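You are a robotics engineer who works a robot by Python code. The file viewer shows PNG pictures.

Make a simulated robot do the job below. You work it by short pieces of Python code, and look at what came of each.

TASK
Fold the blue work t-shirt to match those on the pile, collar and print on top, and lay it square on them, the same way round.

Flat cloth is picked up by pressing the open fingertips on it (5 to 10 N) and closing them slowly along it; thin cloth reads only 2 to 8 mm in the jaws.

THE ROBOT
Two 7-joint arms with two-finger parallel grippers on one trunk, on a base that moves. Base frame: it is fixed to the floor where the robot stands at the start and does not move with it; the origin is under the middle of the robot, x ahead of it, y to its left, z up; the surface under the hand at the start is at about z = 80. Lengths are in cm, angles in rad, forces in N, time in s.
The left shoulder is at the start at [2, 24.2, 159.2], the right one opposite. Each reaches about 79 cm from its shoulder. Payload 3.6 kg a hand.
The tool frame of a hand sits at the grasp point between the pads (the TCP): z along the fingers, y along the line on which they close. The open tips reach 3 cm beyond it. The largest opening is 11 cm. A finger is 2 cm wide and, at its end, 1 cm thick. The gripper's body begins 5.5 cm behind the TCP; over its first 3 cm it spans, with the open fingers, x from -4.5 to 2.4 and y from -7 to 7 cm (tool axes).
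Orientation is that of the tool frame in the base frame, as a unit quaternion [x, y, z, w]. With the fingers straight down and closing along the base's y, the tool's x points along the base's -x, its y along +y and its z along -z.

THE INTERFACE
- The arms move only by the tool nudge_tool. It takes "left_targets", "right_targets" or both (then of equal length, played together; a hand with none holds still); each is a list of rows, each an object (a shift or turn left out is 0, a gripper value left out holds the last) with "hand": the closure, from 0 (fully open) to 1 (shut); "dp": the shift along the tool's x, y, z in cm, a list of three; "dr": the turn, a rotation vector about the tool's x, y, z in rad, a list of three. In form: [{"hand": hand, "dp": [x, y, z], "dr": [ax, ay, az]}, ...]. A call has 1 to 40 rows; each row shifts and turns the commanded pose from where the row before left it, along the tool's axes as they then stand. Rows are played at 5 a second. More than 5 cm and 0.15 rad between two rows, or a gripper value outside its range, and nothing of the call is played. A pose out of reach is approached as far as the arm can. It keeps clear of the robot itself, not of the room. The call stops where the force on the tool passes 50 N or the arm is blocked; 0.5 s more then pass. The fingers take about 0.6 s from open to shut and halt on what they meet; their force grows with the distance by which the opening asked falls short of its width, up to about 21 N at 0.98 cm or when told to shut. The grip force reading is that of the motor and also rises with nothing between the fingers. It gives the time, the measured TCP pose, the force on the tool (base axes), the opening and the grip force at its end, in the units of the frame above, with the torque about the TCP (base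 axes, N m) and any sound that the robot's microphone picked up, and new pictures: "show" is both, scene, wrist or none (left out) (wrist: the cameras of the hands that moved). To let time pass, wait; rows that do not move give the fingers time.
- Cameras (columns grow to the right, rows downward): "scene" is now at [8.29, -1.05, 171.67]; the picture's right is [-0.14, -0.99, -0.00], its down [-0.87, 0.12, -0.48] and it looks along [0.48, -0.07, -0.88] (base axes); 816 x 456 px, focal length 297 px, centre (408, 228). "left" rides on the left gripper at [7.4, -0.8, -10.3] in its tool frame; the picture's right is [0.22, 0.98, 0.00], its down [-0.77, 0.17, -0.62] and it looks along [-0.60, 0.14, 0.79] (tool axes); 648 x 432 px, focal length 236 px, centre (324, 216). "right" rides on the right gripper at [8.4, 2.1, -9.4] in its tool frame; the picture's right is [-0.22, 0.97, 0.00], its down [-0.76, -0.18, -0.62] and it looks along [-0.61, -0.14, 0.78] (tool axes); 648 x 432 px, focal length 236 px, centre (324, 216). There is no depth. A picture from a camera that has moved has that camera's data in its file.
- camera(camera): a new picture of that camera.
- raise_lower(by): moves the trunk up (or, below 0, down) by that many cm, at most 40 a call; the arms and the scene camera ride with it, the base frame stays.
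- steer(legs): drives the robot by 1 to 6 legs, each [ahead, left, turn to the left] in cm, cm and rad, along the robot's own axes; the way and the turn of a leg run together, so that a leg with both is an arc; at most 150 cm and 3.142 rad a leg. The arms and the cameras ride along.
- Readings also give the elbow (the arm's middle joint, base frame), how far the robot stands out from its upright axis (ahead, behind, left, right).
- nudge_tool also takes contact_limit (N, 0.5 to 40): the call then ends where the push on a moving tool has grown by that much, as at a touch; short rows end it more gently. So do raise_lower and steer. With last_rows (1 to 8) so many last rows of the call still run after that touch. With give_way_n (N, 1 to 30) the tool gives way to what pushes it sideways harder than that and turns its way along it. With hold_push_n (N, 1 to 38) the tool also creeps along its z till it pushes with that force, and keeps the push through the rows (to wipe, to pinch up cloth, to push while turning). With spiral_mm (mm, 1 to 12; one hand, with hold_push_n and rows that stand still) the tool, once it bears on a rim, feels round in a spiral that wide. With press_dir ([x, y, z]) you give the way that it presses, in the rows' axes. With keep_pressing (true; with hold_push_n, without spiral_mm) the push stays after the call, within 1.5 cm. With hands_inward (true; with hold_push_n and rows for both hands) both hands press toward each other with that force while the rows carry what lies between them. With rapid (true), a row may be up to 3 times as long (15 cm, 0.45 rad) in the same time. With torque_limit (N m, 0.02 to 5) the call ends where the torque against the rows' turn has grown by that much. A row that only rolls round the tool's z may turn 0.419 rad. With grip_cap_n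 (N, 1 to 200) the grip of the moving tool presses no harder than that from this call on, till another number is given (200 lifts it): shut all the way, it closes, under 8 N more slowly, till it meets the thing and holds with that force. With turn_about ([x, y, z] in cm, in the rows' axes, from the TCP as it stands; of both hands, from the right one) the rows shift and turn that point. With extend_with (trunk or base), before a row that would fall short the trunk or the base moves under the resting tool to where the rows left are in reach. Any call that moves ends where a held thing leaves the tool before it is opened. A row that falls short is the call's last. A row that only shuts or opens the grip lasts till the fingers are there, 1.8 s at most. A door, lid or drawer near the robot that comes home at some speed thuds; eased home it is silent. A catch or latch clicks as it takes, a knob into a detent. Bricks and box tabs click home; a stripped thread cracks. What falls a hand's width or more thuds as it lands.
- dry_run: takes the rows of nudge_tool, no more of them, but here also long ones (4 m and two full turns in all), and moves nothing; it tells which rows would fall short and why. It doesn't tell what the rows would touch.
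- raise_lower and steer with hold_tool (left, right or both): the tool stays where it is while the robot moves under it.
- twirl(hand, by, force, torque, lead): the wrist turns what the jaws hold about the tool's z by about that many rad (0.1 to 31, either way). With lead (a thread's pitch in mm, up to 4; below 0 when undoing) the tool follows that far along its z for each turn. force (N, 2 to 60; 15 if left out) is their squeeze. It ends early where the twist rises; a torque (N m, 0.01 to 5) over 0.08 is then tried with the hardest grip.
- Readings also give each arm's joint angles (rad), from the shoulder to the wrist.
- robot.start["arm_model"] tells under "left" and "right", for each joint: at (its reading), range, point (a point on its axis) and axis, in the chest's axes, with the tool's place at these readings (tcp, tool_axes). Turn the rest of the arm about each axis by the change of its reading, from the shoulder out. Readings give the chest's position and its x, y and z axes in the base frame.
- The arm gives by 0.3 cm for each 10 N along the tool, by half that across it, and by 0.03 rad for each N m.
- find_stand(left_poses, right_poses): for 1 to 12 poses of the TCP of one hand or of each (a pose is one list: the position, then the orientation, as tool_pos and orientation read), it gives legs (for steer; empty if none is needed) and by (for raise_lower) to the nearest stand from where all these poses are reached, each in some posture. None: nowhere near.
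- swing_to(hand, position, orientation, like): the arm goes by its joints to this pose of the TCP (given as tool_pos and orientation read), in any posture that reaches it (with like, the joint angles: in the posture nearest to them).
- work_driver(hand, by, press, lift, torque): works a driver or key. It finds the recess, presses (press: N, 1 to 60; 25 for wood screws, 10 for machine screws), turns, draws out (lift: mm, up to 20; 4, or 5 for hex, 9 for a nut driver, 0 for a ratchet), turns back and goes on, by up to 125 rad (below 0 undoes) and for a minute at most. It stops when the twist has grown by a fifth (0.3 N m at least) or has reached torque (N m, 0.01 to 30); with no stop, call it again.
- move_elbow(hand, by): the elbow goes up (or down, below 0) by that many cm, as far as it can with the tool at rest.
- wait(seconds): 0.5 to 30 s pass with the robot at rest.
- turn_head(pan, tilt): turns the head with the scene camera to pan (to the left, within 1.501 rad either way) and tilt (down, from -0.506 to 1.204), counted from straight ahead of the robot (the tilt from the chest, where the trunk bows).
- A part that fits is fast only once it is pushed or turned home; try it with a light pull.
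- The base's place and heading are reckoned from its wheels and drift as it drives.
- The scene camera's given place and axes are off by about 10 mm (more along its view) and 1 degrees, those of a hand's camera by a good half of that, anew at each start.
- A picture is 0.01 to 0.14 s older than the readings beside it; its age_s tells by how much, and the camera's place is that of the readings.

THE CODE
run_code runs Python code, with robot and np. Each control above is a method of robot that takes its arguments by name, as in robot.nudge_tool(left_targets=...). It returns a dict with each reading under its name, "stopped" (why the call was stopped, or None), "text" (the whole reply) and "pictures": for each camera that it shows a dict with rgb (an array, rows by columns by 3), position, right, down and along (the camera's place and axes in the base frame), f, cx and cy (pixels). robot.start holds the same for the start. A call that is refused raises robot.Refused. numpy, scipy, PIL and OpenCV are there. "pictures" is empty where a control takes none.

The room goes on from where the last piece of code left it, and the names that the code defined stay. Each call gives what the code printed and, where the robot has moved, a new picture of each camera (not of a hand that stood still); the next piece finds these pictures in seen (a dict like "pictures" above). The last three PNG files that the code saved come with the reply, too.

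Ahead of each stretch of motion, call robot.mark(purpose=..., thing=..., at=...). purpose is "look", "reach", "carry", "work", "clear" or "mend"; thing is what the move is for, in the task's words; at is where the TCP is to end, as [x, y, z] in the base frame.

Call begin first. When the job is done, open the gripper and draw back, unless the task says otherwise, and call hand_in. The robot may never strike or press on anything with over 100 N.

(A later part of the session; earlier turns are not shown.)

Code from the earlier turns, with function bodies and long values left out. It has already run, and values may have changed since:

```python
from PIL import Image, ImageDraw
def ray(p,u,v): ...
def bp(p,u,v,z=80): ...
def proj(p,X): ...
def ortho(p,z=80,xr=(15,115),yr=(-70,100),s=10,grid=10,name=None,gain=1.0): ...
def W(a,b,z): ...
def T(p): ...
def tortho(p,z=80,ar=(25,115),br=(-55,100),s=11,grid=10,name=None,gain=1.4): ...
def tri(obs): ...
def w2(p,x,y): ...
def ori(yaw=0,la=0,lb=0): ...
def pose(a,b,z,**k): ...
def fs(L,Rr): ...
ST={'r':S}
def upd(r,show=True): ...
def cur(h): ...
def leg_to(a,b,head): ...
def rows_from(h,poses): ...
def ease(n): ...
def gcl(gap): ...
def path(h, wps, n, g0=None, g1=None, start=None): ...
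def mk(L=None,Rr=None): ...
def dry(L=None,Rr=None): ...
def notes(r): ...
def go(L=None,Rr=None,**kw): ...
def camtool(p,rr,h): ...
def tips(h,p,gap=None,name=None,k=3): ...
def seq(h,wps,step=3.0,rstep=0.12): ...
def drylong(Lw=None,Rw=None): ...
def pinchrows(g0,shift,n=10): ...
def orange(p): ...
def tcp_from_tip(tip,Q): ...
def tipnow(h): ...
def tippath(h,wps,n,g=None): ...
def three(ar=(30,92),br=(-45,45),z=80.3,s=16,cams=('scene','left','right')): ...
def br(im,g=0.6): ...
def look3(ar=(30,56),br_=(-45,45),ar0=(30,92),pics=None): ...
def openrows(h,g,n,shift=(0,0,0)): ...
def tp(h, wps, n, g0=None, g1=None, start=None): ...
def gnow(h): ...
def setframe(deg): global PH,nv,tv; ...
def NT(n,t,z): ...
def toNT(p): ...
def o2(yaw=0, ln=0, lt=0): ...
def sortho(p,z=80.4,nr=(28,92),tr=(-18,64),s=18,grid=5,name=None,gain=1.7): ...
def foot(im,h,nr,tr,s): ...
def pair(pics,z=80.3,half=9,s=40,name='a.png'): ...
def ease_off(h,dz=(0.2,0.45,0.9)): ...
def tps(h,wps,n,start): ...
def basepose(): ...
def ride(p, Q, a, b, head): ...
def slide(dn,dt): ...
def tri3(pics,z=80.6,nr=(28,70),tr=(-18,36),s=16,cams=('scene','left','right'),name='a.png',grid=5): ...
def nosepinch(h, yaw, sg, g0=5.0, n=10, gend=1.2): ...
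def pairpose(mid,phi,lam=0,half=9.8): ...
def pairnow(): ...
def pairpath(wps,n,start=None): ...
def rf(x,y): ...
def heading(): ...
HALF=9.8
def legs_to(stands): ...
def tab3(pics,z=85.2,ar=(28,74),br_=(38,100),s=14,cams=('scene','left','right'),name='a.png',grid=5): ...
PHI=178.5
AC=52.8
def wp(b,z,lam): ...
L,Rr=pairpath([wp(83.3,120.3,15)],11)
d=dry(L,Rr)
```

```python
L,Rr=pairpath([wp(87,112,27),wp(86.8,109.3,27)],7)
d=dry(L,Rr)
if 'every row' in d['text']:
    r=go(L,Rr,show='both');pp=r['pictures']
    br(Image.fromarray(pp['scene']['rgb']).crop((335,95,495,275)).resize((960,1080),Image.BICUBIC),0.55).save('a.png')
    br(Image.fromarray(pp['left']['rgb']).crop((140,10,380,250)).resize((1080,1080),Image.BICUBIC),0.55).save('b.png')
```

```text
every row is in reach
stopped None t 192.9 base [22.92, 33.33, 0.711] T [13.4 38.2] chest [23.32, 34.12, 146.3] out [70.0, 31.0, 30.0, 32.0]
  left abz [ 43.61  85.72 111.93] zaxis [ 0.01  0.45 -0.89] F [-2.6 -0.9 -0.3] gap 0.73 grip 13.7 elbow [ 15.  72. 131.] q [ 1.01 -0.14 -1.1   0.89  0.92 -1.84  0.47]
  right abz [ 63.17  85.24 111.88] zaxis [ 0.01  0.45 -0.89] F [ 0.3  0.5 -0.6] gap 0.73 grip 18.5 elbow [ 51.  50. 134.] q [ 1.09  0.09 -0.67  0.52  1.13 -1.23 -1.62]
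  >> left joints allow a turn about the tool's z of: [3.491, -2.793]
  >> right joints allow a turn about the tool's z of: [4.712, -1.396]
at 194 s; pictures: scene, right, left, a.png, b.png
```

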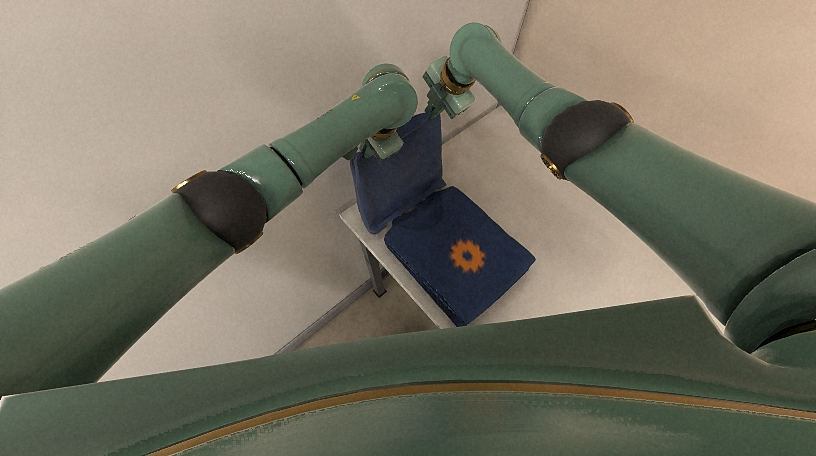

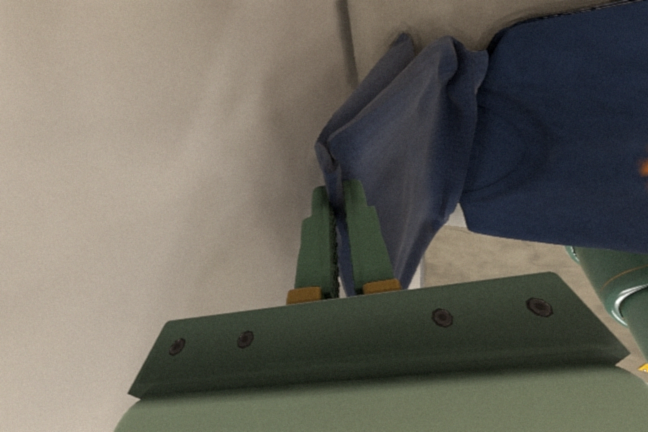

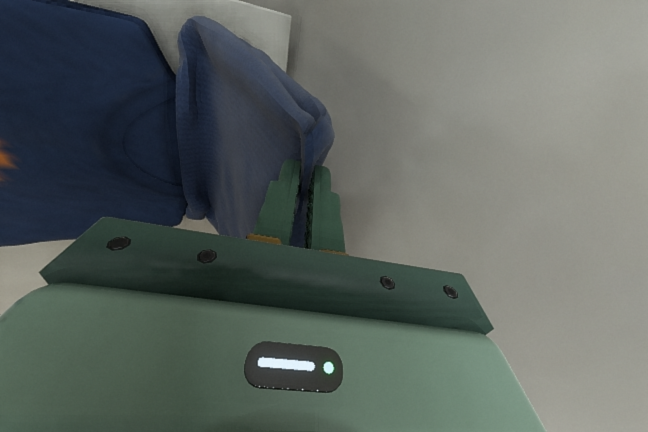

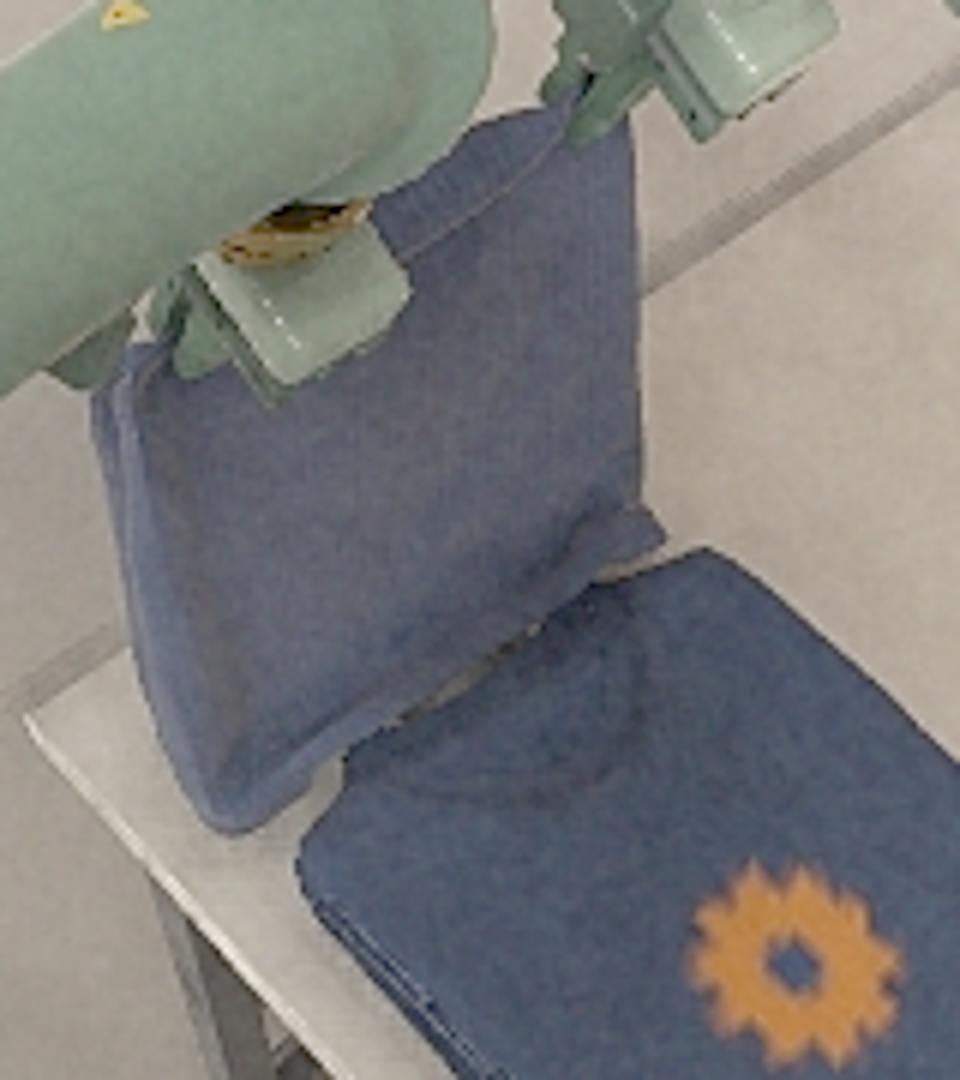

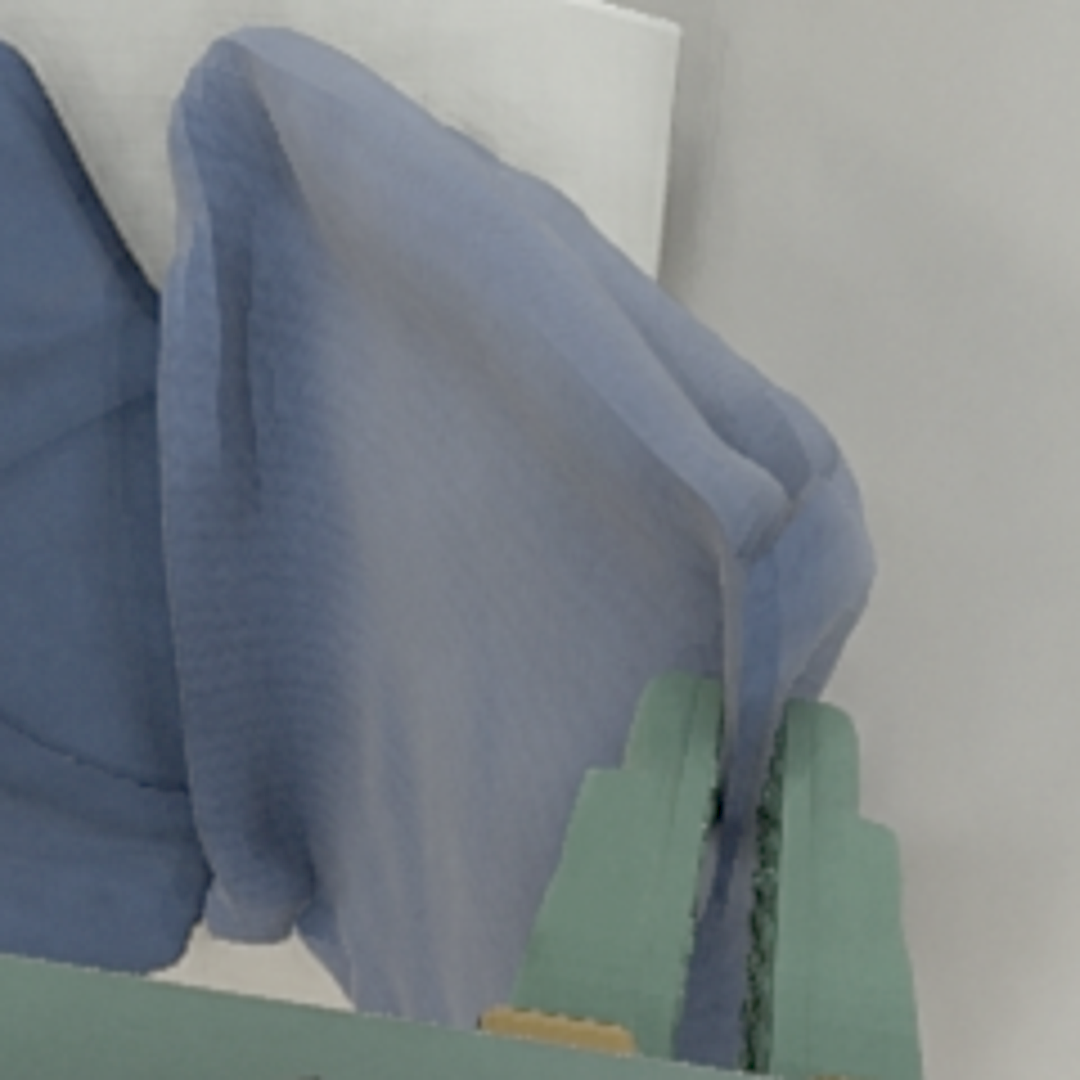

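```python
print(pairnow(), heading())
print(ST['r']['text'])
pics={c:robot.camera(camera=c)['pictures'][c] for c in ['scene','left','right']}
from PIL import Image
for c in pics:
    Image.fromarray(pics[c]['rgb']).resize((pics[c]['rgb'].shape[1]*2,pics[c]['rgb'].shape[0]*2),Image.LANCZOS).save(c+'.png')
```

```text
[ 53.42347503  86.83951565 109.2290423  178.63594236  26.87572008
   9.78354498] 55.93729923380153
clock: 192.9
left_tool_pos: [64.56, 71.29, 111.93]
left_orientation: [0.142, 0.963, 0.229, 0.033]
left_contact_force: [-2.7, -0.2, -0.3]
left_wrist_torque: [-0.03, -0.34, -0.17]
left_finger_gap: 0.73
left_grasp_force: 13.7
left_joint angles: [1.007, -0.136, -1.101, 0.888, 0.916, -1.841, 0.466]
left_elbow: [33.3, 65.81, 130.79]
right_tool_pos: [83.31, 65.7, 111.88]
right_orientation: [0.962, -0.14, 0.034, -0.231]
right_contact_force: [0.4, 0.4, -0.6]
right_wrist_torque: [-0.07, 0.11, 0.02]
right_finger_gap: 0.73
right_grasp_force: 18.5
right_joint angles: [1.089, 0.086, -0.67, 0.517, 1.131, -1.232, -1.616]
right_elbow: [62.8, 35.2, 133.62]
left joints allow a turn about the tool's z of: [3.491, -2.793]
right joints allow a turn about the tool's z of: [4.712, -1.396]
trunk travel left (down, up): [-57.6, 18.7]
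robot x, y, heading: [22.92, 33.33, 0.711]
stands out: [70.0, 31.0, 30.0, 32.0]
chest position: [23.32, 34.12, 146.3]
chest axes: [[0.7557, 0.6548, -0.0108], [-0.6548, 0.7558, 0.0], [0.0082, 0.007, 0.9999]]
head pan, tilt: [-0.141, 1.066]
at 199 s; pictures: scene.png, left.png, right.png
```

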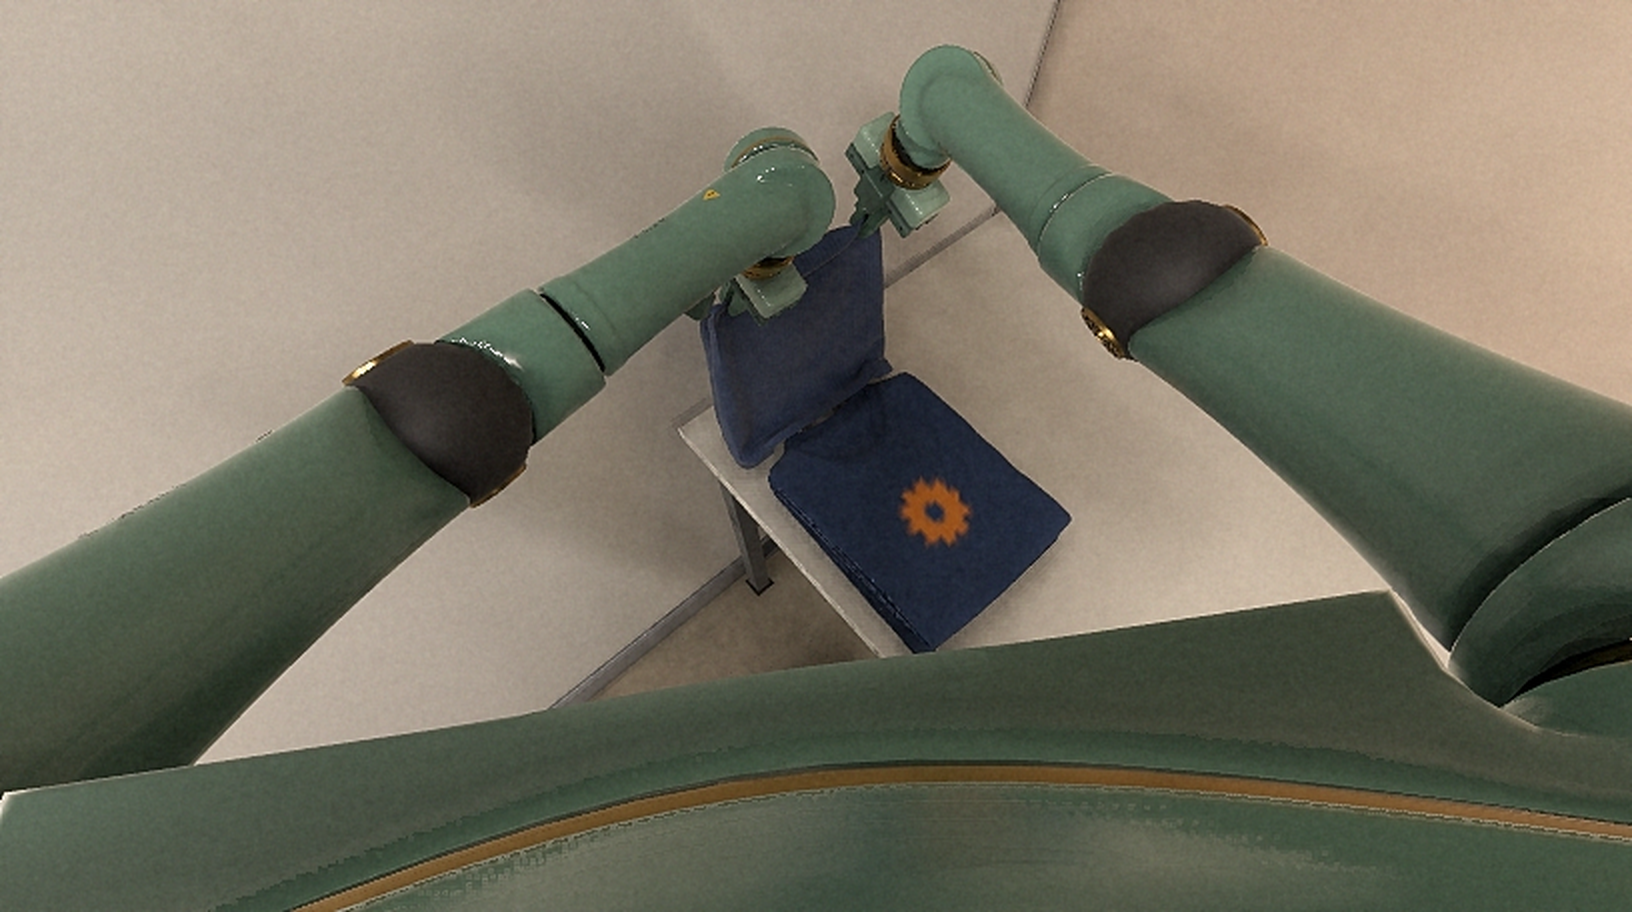

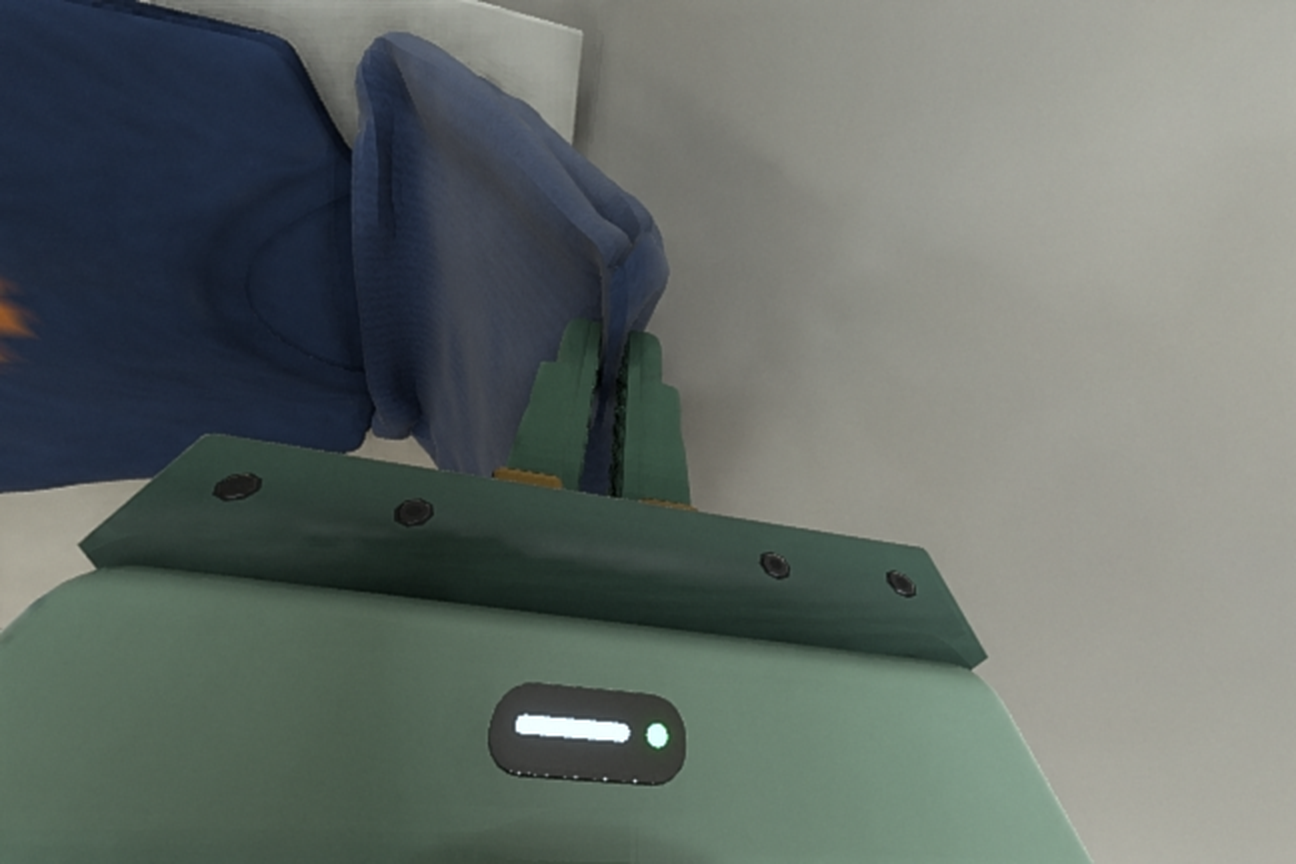

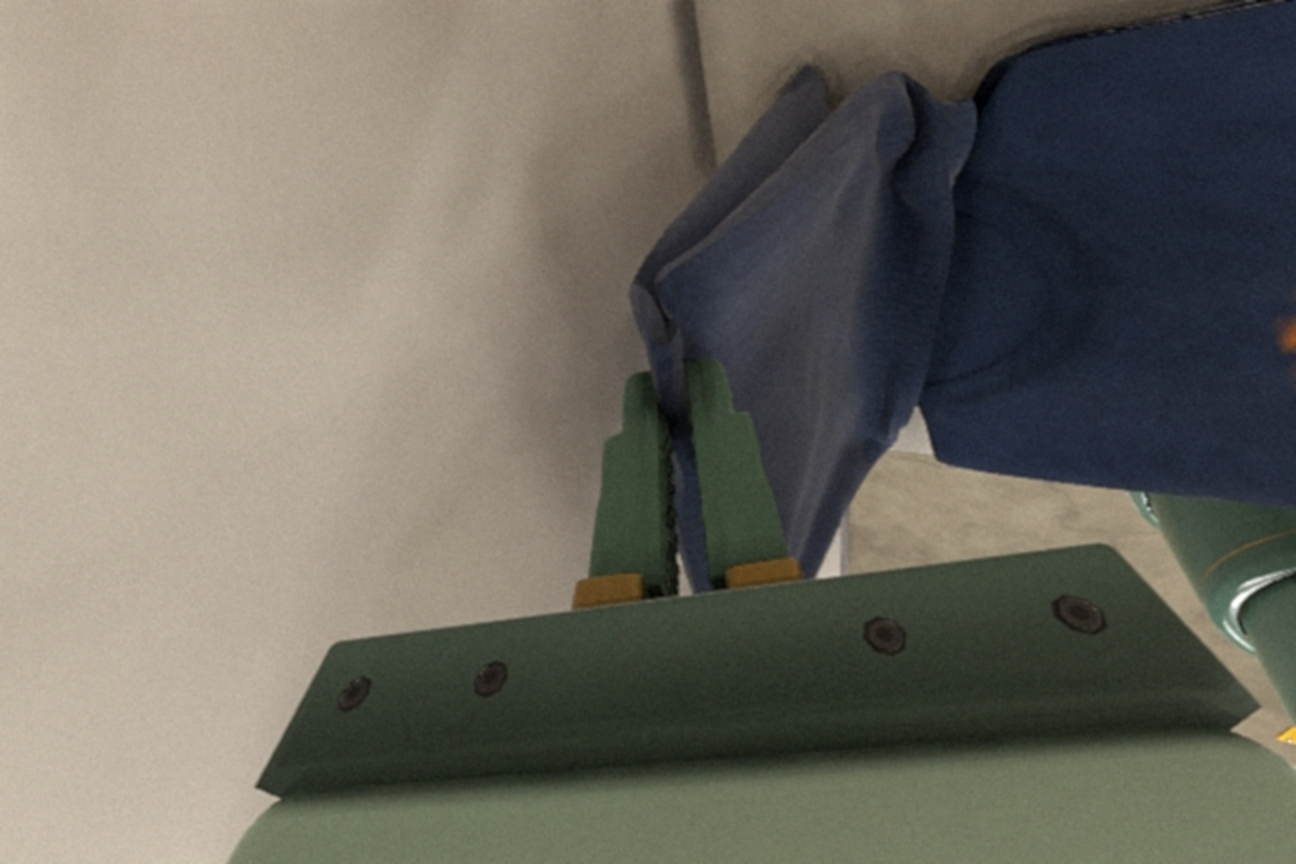

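```python
for wps in ([wp(85,112.3,26),wp(80,111.8,21),wp(72,107.5,16)],
            [wp(85,112.0,27),wp(80,111.3,22),wp(73,107.8,17)],):
    L,Rr=pairpath(wps,14); dry(L,Rr)
```

```text
every row is in reach
every row is in reach
at 204 s; pictures: scene
```

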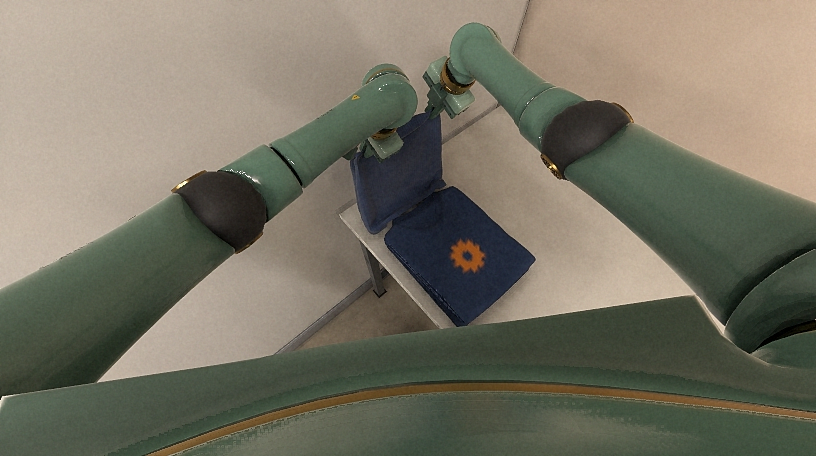

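```python
P=pics
print('hem far', T(tri([(P['right'],975/2,102/2),(P['left'],385/2,438/2),(P['scene'],893/2,371/2)])))
print('hem far R/S', T(tri([(P['right'],975/2,102/2),(P['scene'],893/2,371/2)])))
print('hem near', T(tri([(P['left'],375/2,45/2),(P['scene'],750/2,467/2)])))
for z in (80.5,82,84,85.2):
    print(z,'R edge',[np.round(T(bp(P['right'],u/2,v/2,z))[:2],1).tolist() for u,v in [(975,102),(955,200),(940,320),(915,405),(812,67),(895,72)]])
    print(z,'L edge',[np.round(T(bp(P['left'],u/2,v/2,z))[:2],1).tolist() for u,v in [(385,35),(358,80),(352,200),(358,320),(378,432)]])
im=Image.fromarray(br(P['scene']['rgb'],1.8)) if isinstance(br(P['scene']['rgb'],1.8),np.ndarray) else br(P['scene']['rgb'],1.8)
im.crop((330,100,550,340)).resize((1100,1200),Image.LANCZOS).save('a.png')
```

```text
hem far [65.90741706 79.34666493 84.6946254 ]
hem far R/S [65.68573834 79.00222075 84.15594429]
hem near [39.54972334 83.36424829 79.10810064]
80.5 R edge [[65.2, 78.8], [59.7, 79.1], [50.9, 79.1], [42.5, 80.1], [69.0, 88.0], [67.6, 83.2]]
80.5 L edge [[38.7, 84.0], [41.2, 82.2], [48.3, 80.7], [57.5, 79.7], [69.3, 79.5]]
82 R edge [[65.4, 78.8], [60.2, 79.1], [51.7, 79.1], [43.6, 80.1], [69.1, 87.7], [67.8, 83.0]]
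82 L edge [[38.6, 83.8], [41.0, 82.1], [47.9, 80.7], [56.7, 79.7], [68.1, 79.6]]
84 R edge [[65.8, 78.8], [60.8, 79.1], [52.7, 79.1], [45.1, 80.1], [69.2, 87.2], [68.0, 82.8]]
84 L edge [[38.5, 83.7], [40.8, 82.1], [47.3, 80.7], [55.6, 79.8], [66.5, 79.6]]
85.2 R edge [[66.0, 78.8], [61.2, 79.2], [53.4, 79.1], [46.0, 80.0], [69.3, 87.0], [68.1, 82.7]]
85.2 L edge [[38.4, 83.6], [40.6, 82.0], [46.9, 80.7], [55.0, 79.8], [65.5, 79.7]]
Traceback (most recent call last):
  File "code79", line 9, in <module>
    im=Image.fromarray(br(P['scene']['rgb'],1.8)) if isinstance(br(P['scene']['rgb'],1.8),np.ndarray) else br(P['scene']['rgb'],1.8)
                                                                ~~^^^^^^^^^^^^^^^^^^^^^^^
  File "code24", line 2, in br
    def br(im,g=0.6): return im.point(lambda v:int(255*(v/255)**g))
                             ^^^^^^^^
AttributeError: 'numpy.ndarray' object has no attribute 'point'
at 204 s; pictures: none, as the robot has not moved
```

```python
br(Image.fromarray(P['scene']['rgb']),0.55).crop((345,140,485,260)).resize((1260,1080),Image.LANCZOS).save('a.png')
br(Image.fromarray(P['left']['rgb']),0.6).crop((90,0,350,260)).resize((1040,1040),Image.LANCZOS).save('b.png')
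br(Image.fromarray(P['right']['rgb']),0.55).crop((300,0,580,270)).resize((1120,1080),Image.LANCZOS).save('c.png')
for k in P: print(k,np.round(T(P[k]['position']),1))
```

```text
scene [ 19.   45.4 158.8]
left [ 36.1  81.  120.8]
right [ 71.6  79.4 119.5]
at 204 s; pictures: a.png, b.png, c.png
```

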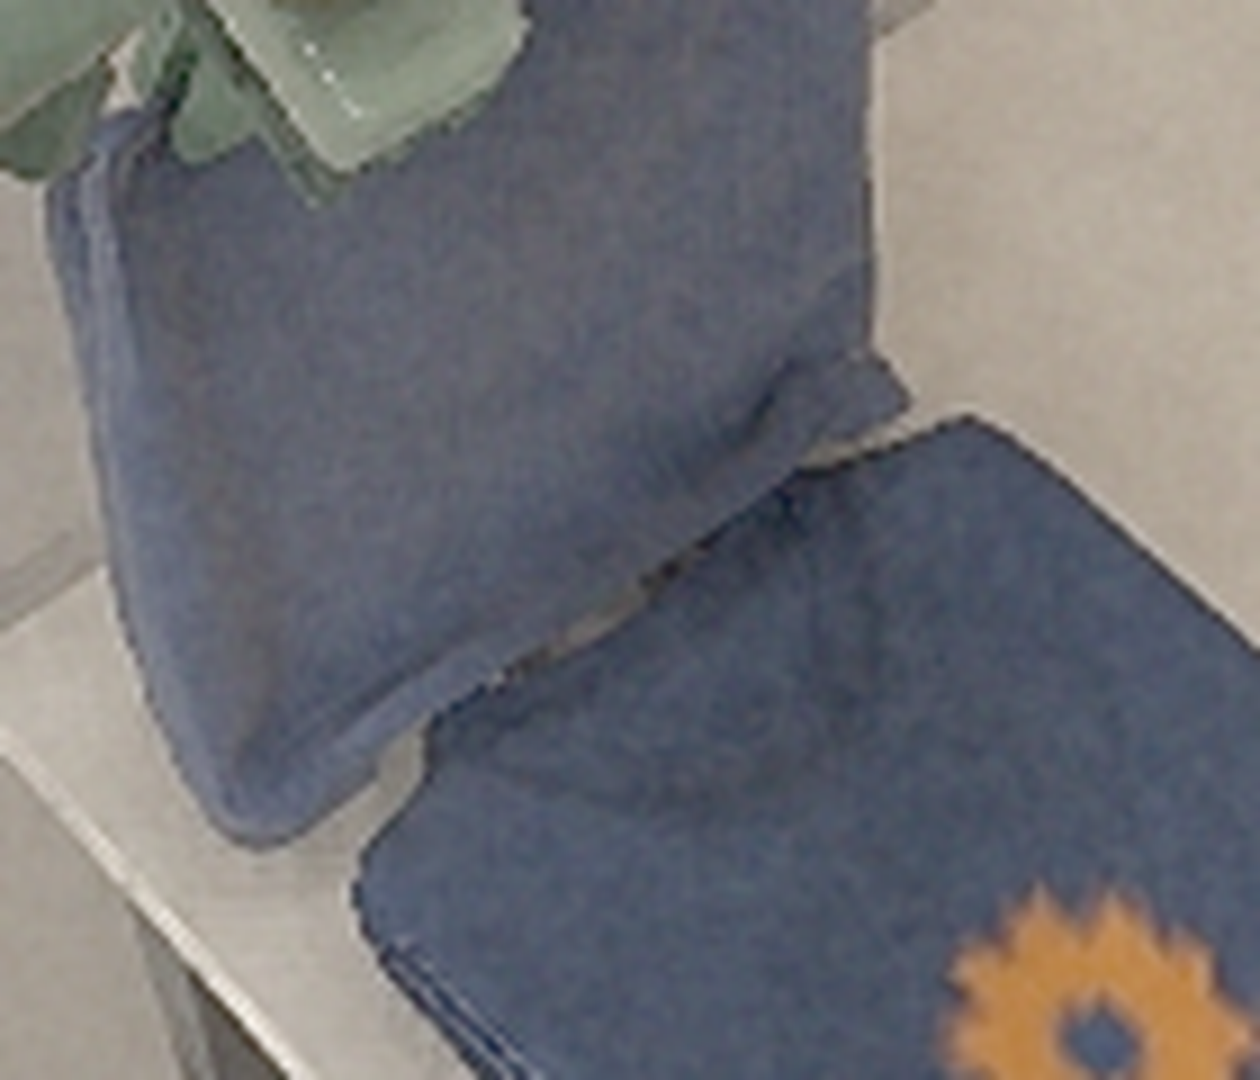

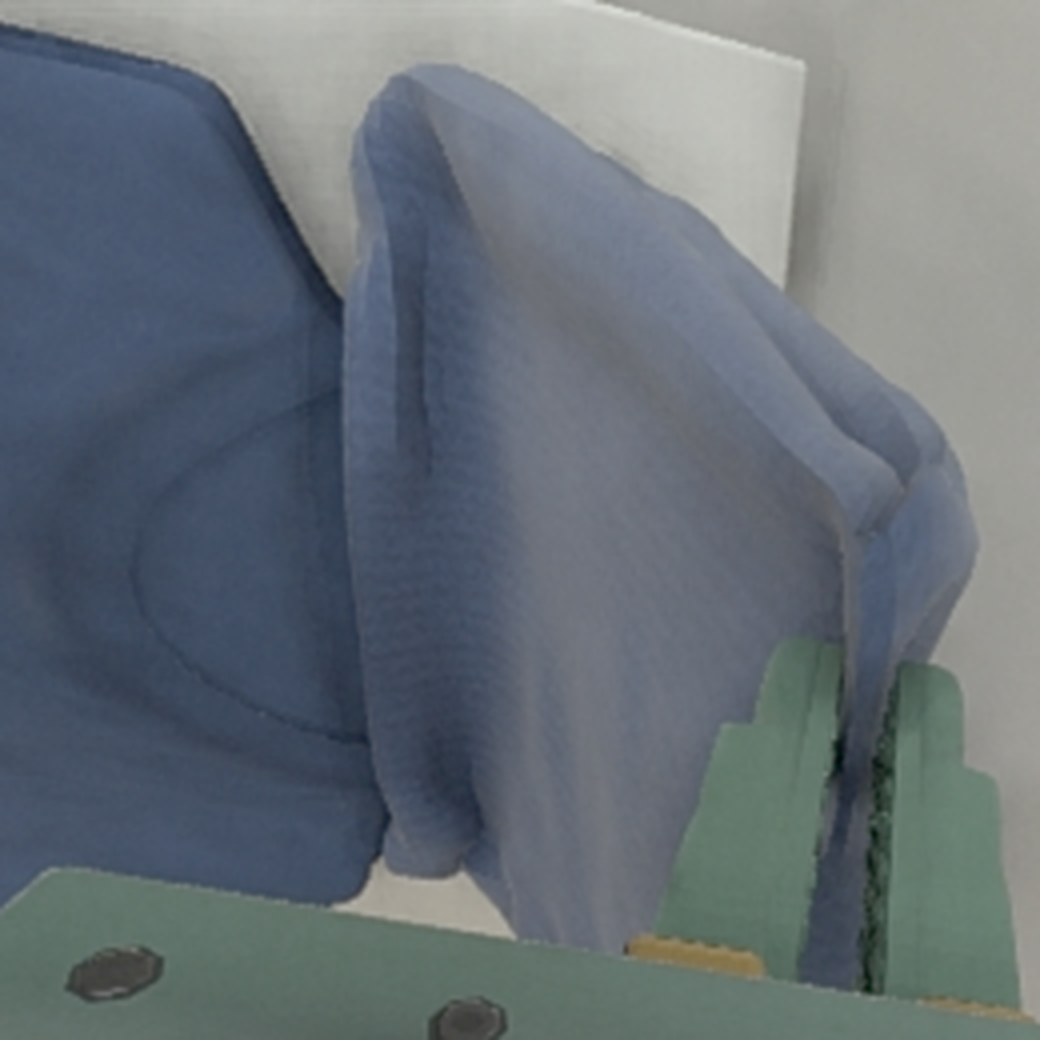

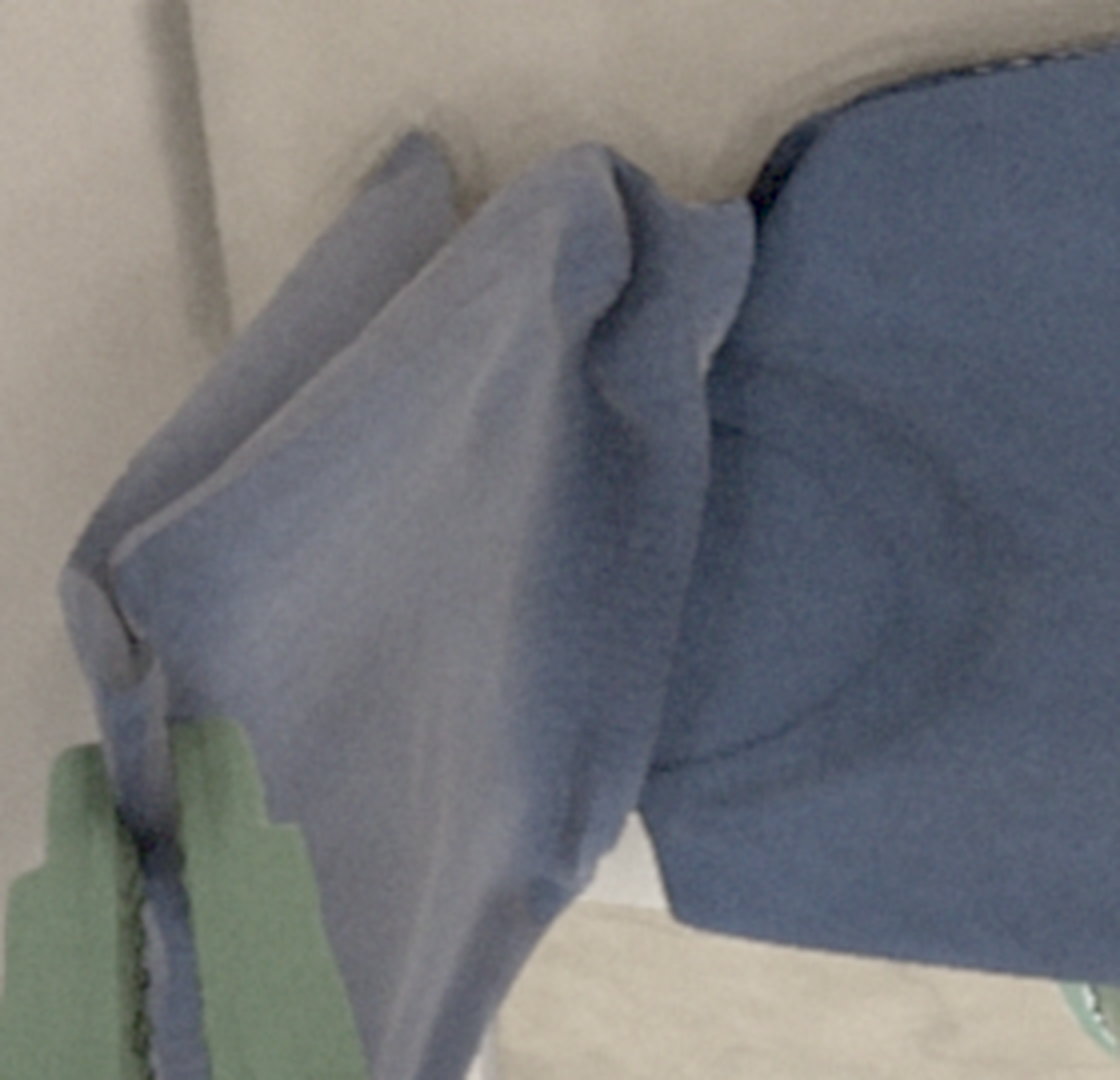

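```python
print('far low',T(tri([(P['right'],895/2,72/2),(P['scene'],441.7,178.9)])))
L,Rr=pairpath([wp(87.6,112.6,28)],5); d=dry(L,Rr)
if 'every row' in d['text']:
    robot.mark(purpose='carry',thing='folded blue t-shirt',at=[float(x) for x in L[-1][0]])
    r=go(L,Rr,show='both'); P=r['pictures']; print(pairnow())
    br(Image.fromarray(P['scene']['rgb']),0.55).crop((335,130,485,260)).resize((1200,1040),Image.LANCZOS).save('a.png')
    br(Image.fromarray(P['left']['rgb']),0.6).crop((90,0,350,260)).resize((1040,1040),Image.LANCZOS).save('b.png')
    br(Image.fromarray(P['right']['rgb']),0.55).crop((300,0,580,270)).resize((1120,1080),Image.LANCZOS).save('c.png')
```

```text
far low [67.75625118 83.07129479 81.90183624]
every row is in reach
stopped None t 207.8 base [22.92, 33.33, 0.711] T [13.4 38.2] chest [23.33, 34.12, 146.3] out [70.0, 31.0, 30.0, 33.0]
  left abz [ 43.59  86.37 115.24] zaxis [ 0.01  0.47 -0.88] F [-2.1 -0.8 -0.9] gap 0.73 grip 13.4 elbow [ 15.  73. 131.] q [ 1.03 -0.12 -1.06  0.97  0.94 -1.95  0.5 ]
  right abz [ 63.32  85.95 115.3 ] zaxis [ 0.01  0.47 -0.88] F [ 0.1  0.  -0.8] gap 0.73 grip 18.9 elbow [ 52.  50. 134.] q [ 1.11  0.1  -0.65  0.6   1.15 -1.32 -1.55]
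  >> left joints allow a turn about the tool's z of: [3.665, -2.793]
  >> right joints allow a turn about the tool's z of: [4.712, -1.396]
[ 53.49291908  87.57100112 112.6230958  178.7449958   28.07804131
   9.86486502]
at 209 s; pictures: scene, right, left, a.png, b.png, c.png
```

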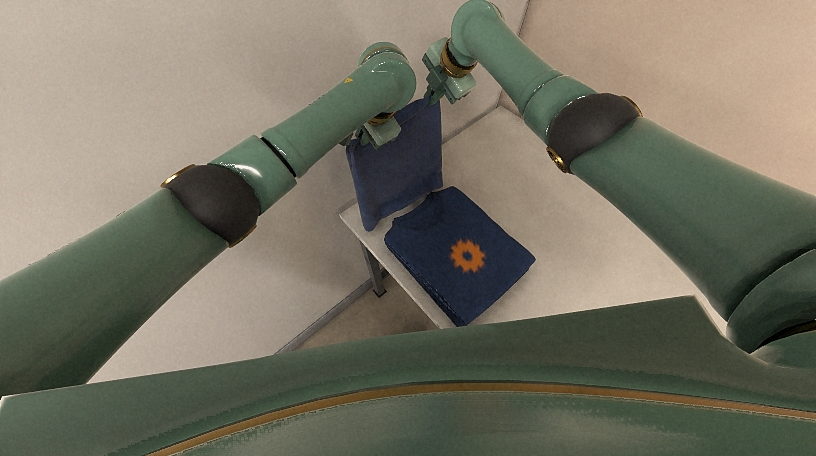

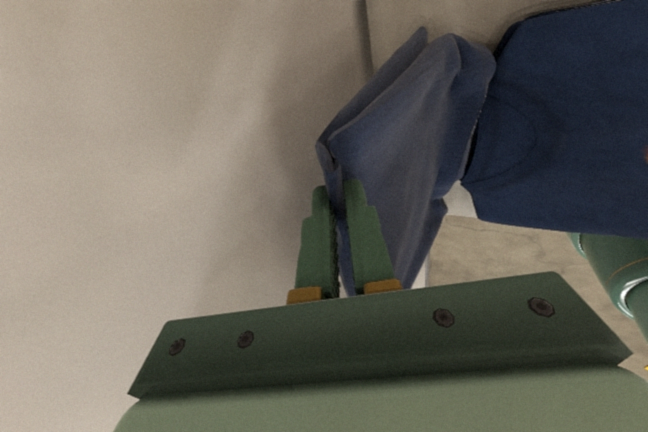

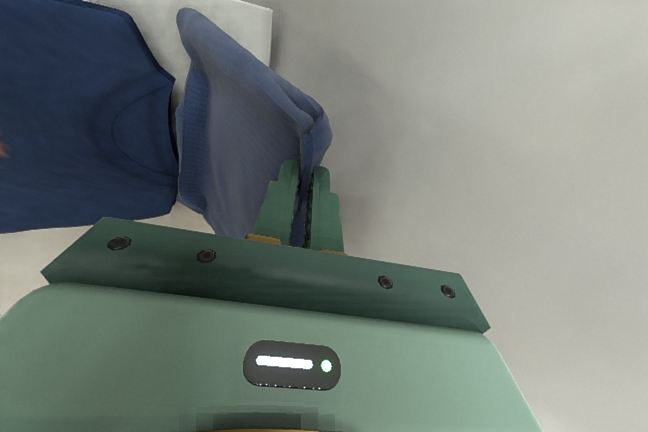

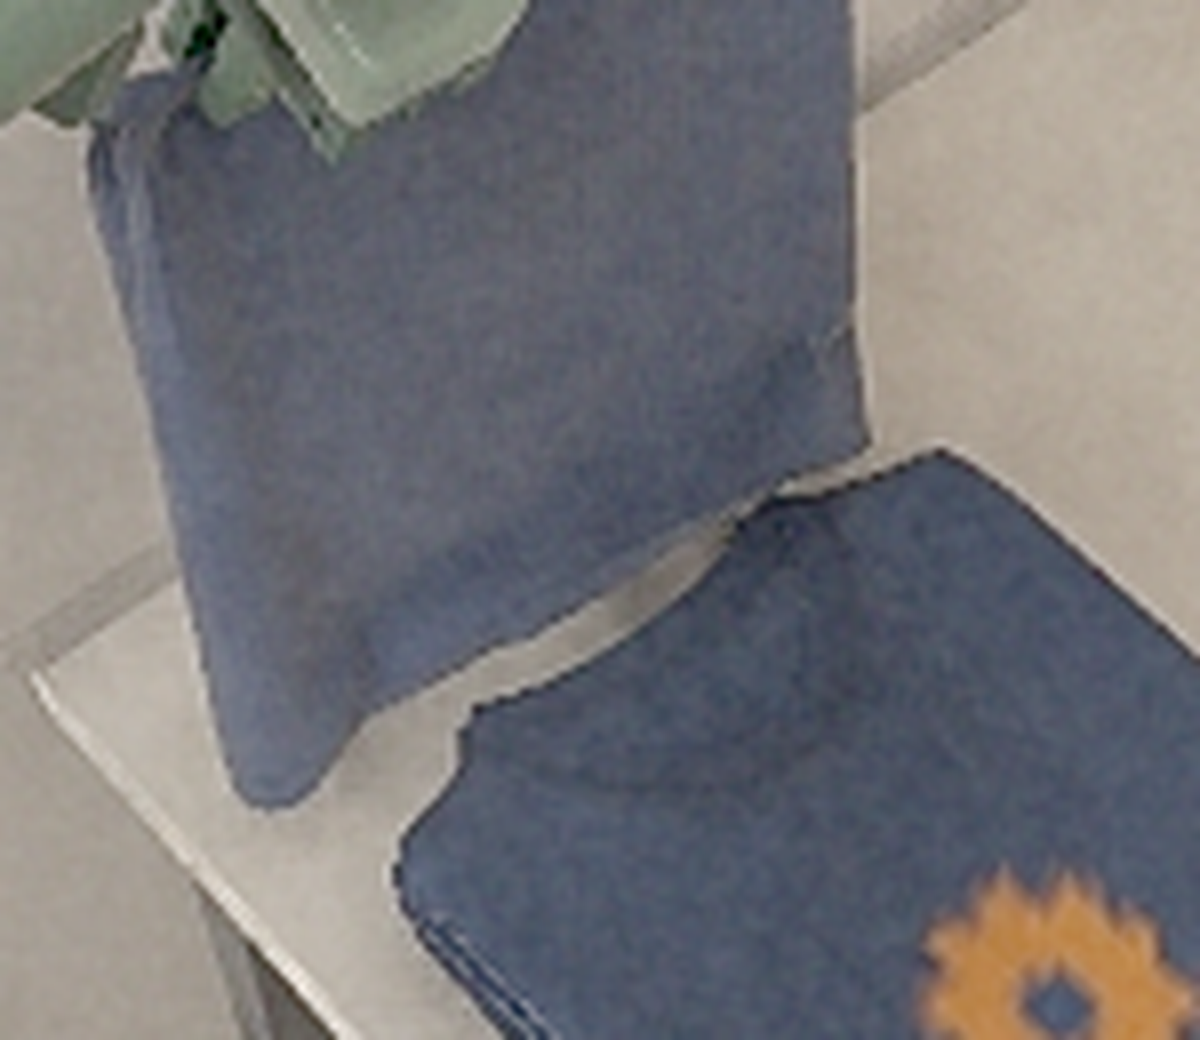

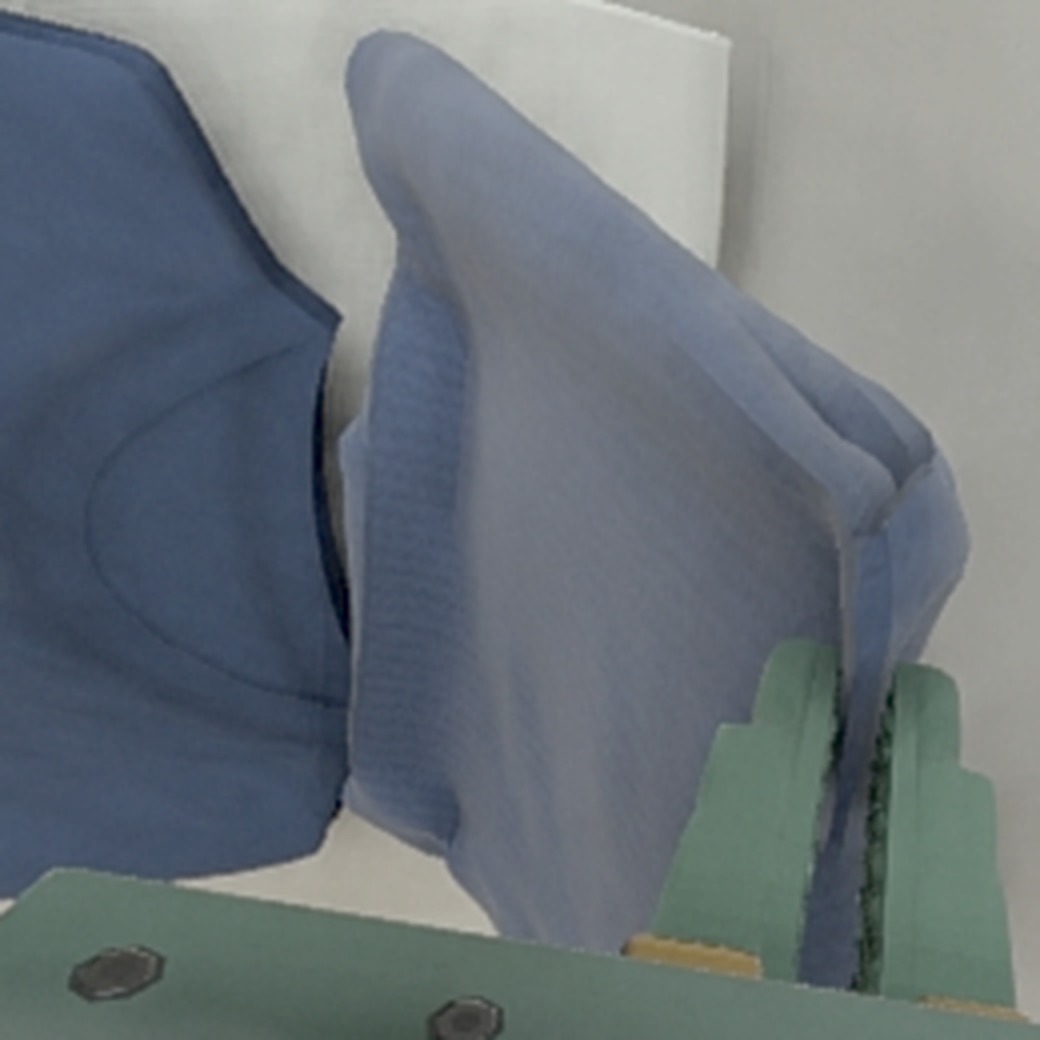

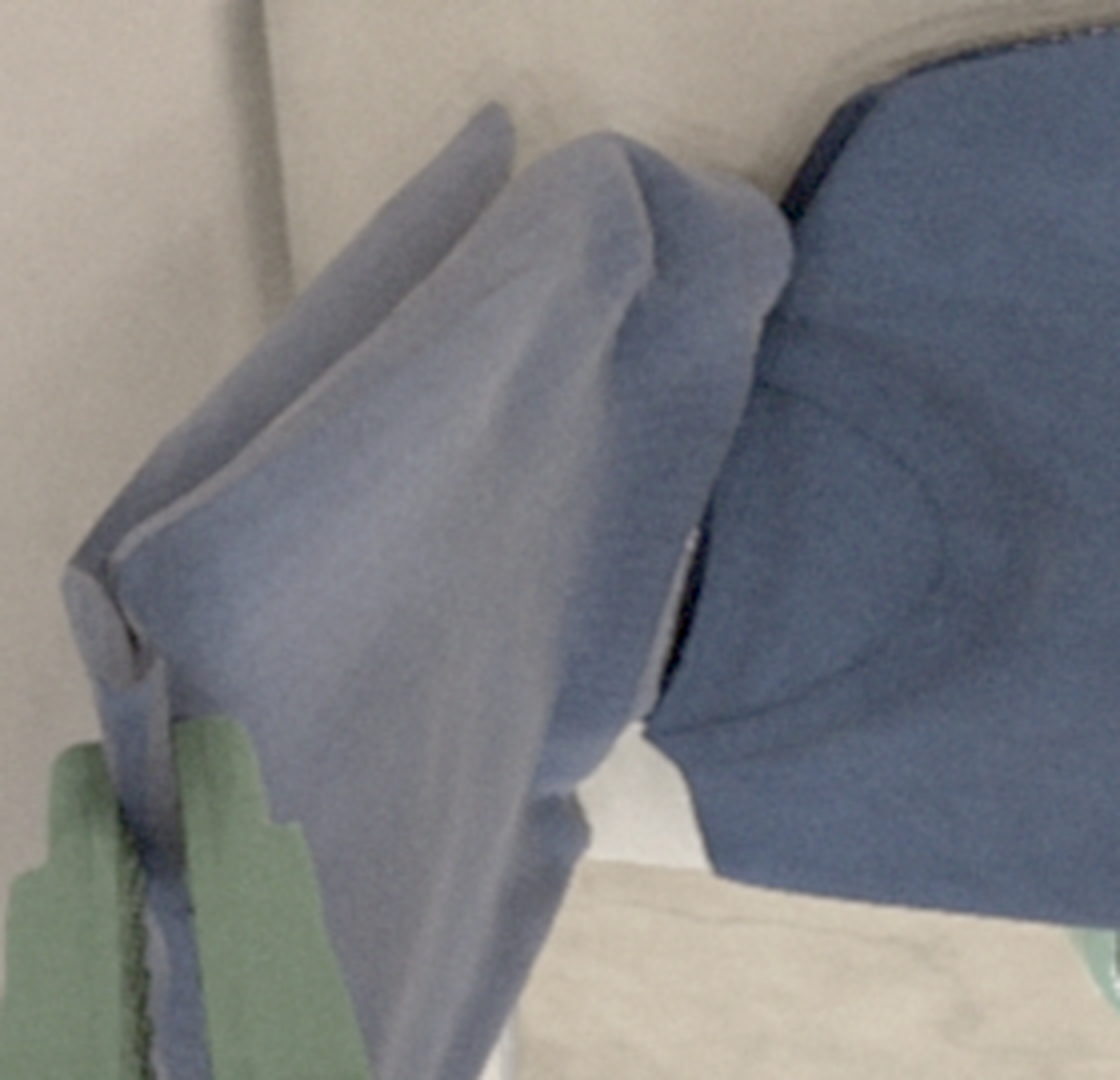

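```python
Rr_=lambda u,v:(P['right'],300+u/4,v/4); Lf=lambda u,v:(P['left'],90+u/4,v/4); Sc=lambda u,v:(P['scene'],335+u/8,130+v/8)
def trr(obs):
    X=tri(obs); return np.round(T(X),1),[np.round(proj(p,X)-[u,v],1).tolist() for p,u,v in obs]
print('hem far corner',trr([Rr_(790,235),Sc(870,440),Lf(345,805)]))
print('hem far bend',trr([Rr_(615,135),Sc(852,325),Lf(447,855)]))
print('hem near corner',trr([Rr_(587,850),Sc(270,808),Lf(375,35)]))
print('hem near kink',trr([Rr_(560,792),Sc(362,720),Lf(398,250)]))
print('pile near tip',trr([Rr_(645,730),Sc(472,710),Lf(340,320)]))
print('pile far tip',T(bp(*Sc(775,492),85.2)))
for b,z,l in [(89.5,112.6,30),(90.5,112.6,32),(90,114,32),(89,116,32),(90.5,111,32)]:
    print(b,z,l,end=' '); L,Rr=pairpath([wp(b,z,l)],4); dry(L,Rr)
```

```text
hem far corner (array([64.5, 79.3, 85.3]), [[-3.5, 1.2], [0.5, -0.0], [-1.7, -0.1]])
hem far bend (array([67.8, 83.5, 85.6]), [[1.4, 1.1], [0.9, 0.1], [2.1, -0.4]])
hem near corner (array([38.2, 84. , 81.6]), [[-4.4, -0.3], [0.1, -0.1], [-7.6, -2.1]])
hem near kink (array([43.1, 84.3, 83.2]), [[0.6, -1.3], [0.3, -1.9], [-2.8, -5.6]])
pile near tip (array([46.1, 81.8, 82.6]), [[-3.8, -0.5], [-0.3, -0.2], [-5.9, -0.9]])
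pile far tip [60.00185692 80.09615571 85.2       ]
89.5 112.6 30 every row is in reach
90.5 112.6 32 every row is in reach
90 114 32 every row is in reach
89 116 32 every row is in reach
90.5 111 32 right hand would fall short: row 3, 4 (row 3: the arm is stretched; short by 0.3 cm and 0.0 rad; the last pose is in reach with the trunk moved by -5.0 cm; with extend_with the robot looks for a place from which the rows are in reach)
at 209 s; pictures: scene
```

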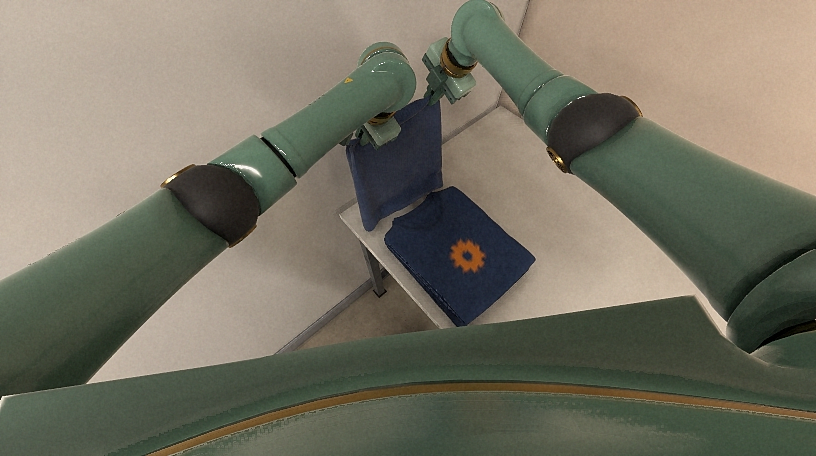

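```python
print('table corner',T(bp(*Lf(730,40),80.1)))
L,Rr=pairpath([wp(90.2,115.6,32)],5); d=dry(L,Rr)
def crops(P,sc=(335,110,495,260)):
    br(Image.fromarray(P['scene']['rgb']),0.55).crop(sc).resize(((sc[2]-sc[0])*7,(sc[3]-sc[1])*7),Image.LANCZOS).save('a.png')
    br(Image.fromarray(P['left']['rgb']),0.6).crop((90,0,350,260)).resize((1040,1040),Image.LANCZOS).save('b.png')
    br(Image.fromarray(P['right']['rgb']),0.55).crop((300,0,580,270)).resize((1120,1080),Image.LANCZOS).save('c.png')
if 'every row' in d['text']:
    robot.mark(purpose='carry',thing='folded blue t-shirt',at=[float(x) for x in L[-1][0]])
    r=go(L,Rr,show='both'); P=r['pictures']; print(pairnow()); crops(P)
```

```text
table corner [36.16878493 96.53474399 80.1       ]
every row is in reach
stopped None t 209.9 base [22.92, 33.33, 0.711] T [13.4 38.2] chest [23.32, 34.13, 146.3] out [72.0, 31.0, 30.0, 31.0]
  left abz [ 43.73  88.94 118.14] zaxis [ 0.01  0.53 -0.85] F [-2.1 -1.  -0.9] gap 0.73 grip 12.7 elbow [ 15.  74. 133.] q [ 1.08 -0.11 -1.05  0.95  0.92 -1.96  0.48]
  right abz [ 63.3   88.28 118.12] zaxis [ 0.01  0.53 -0.85] F [ 0.   0.2 -0.8] gap 0.73 grip 18.4 elbow [ 51.  52. 136.] q [ 1.19  0.06 -0.64  0.49  1.15 -1.24 -1.61]
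  >> left joints allow a turn about the tool's z of: [3.491, -2.793]
  >> right joints allow a turn about the tool's z of: [4.712, -1.396]
[ 53.54733069  90.19034779 115.57972185 178.08942586  31.7754829
   9.78716548]
at 211 s; pictures: scene, right, left, a.png, b.png, c.png
```

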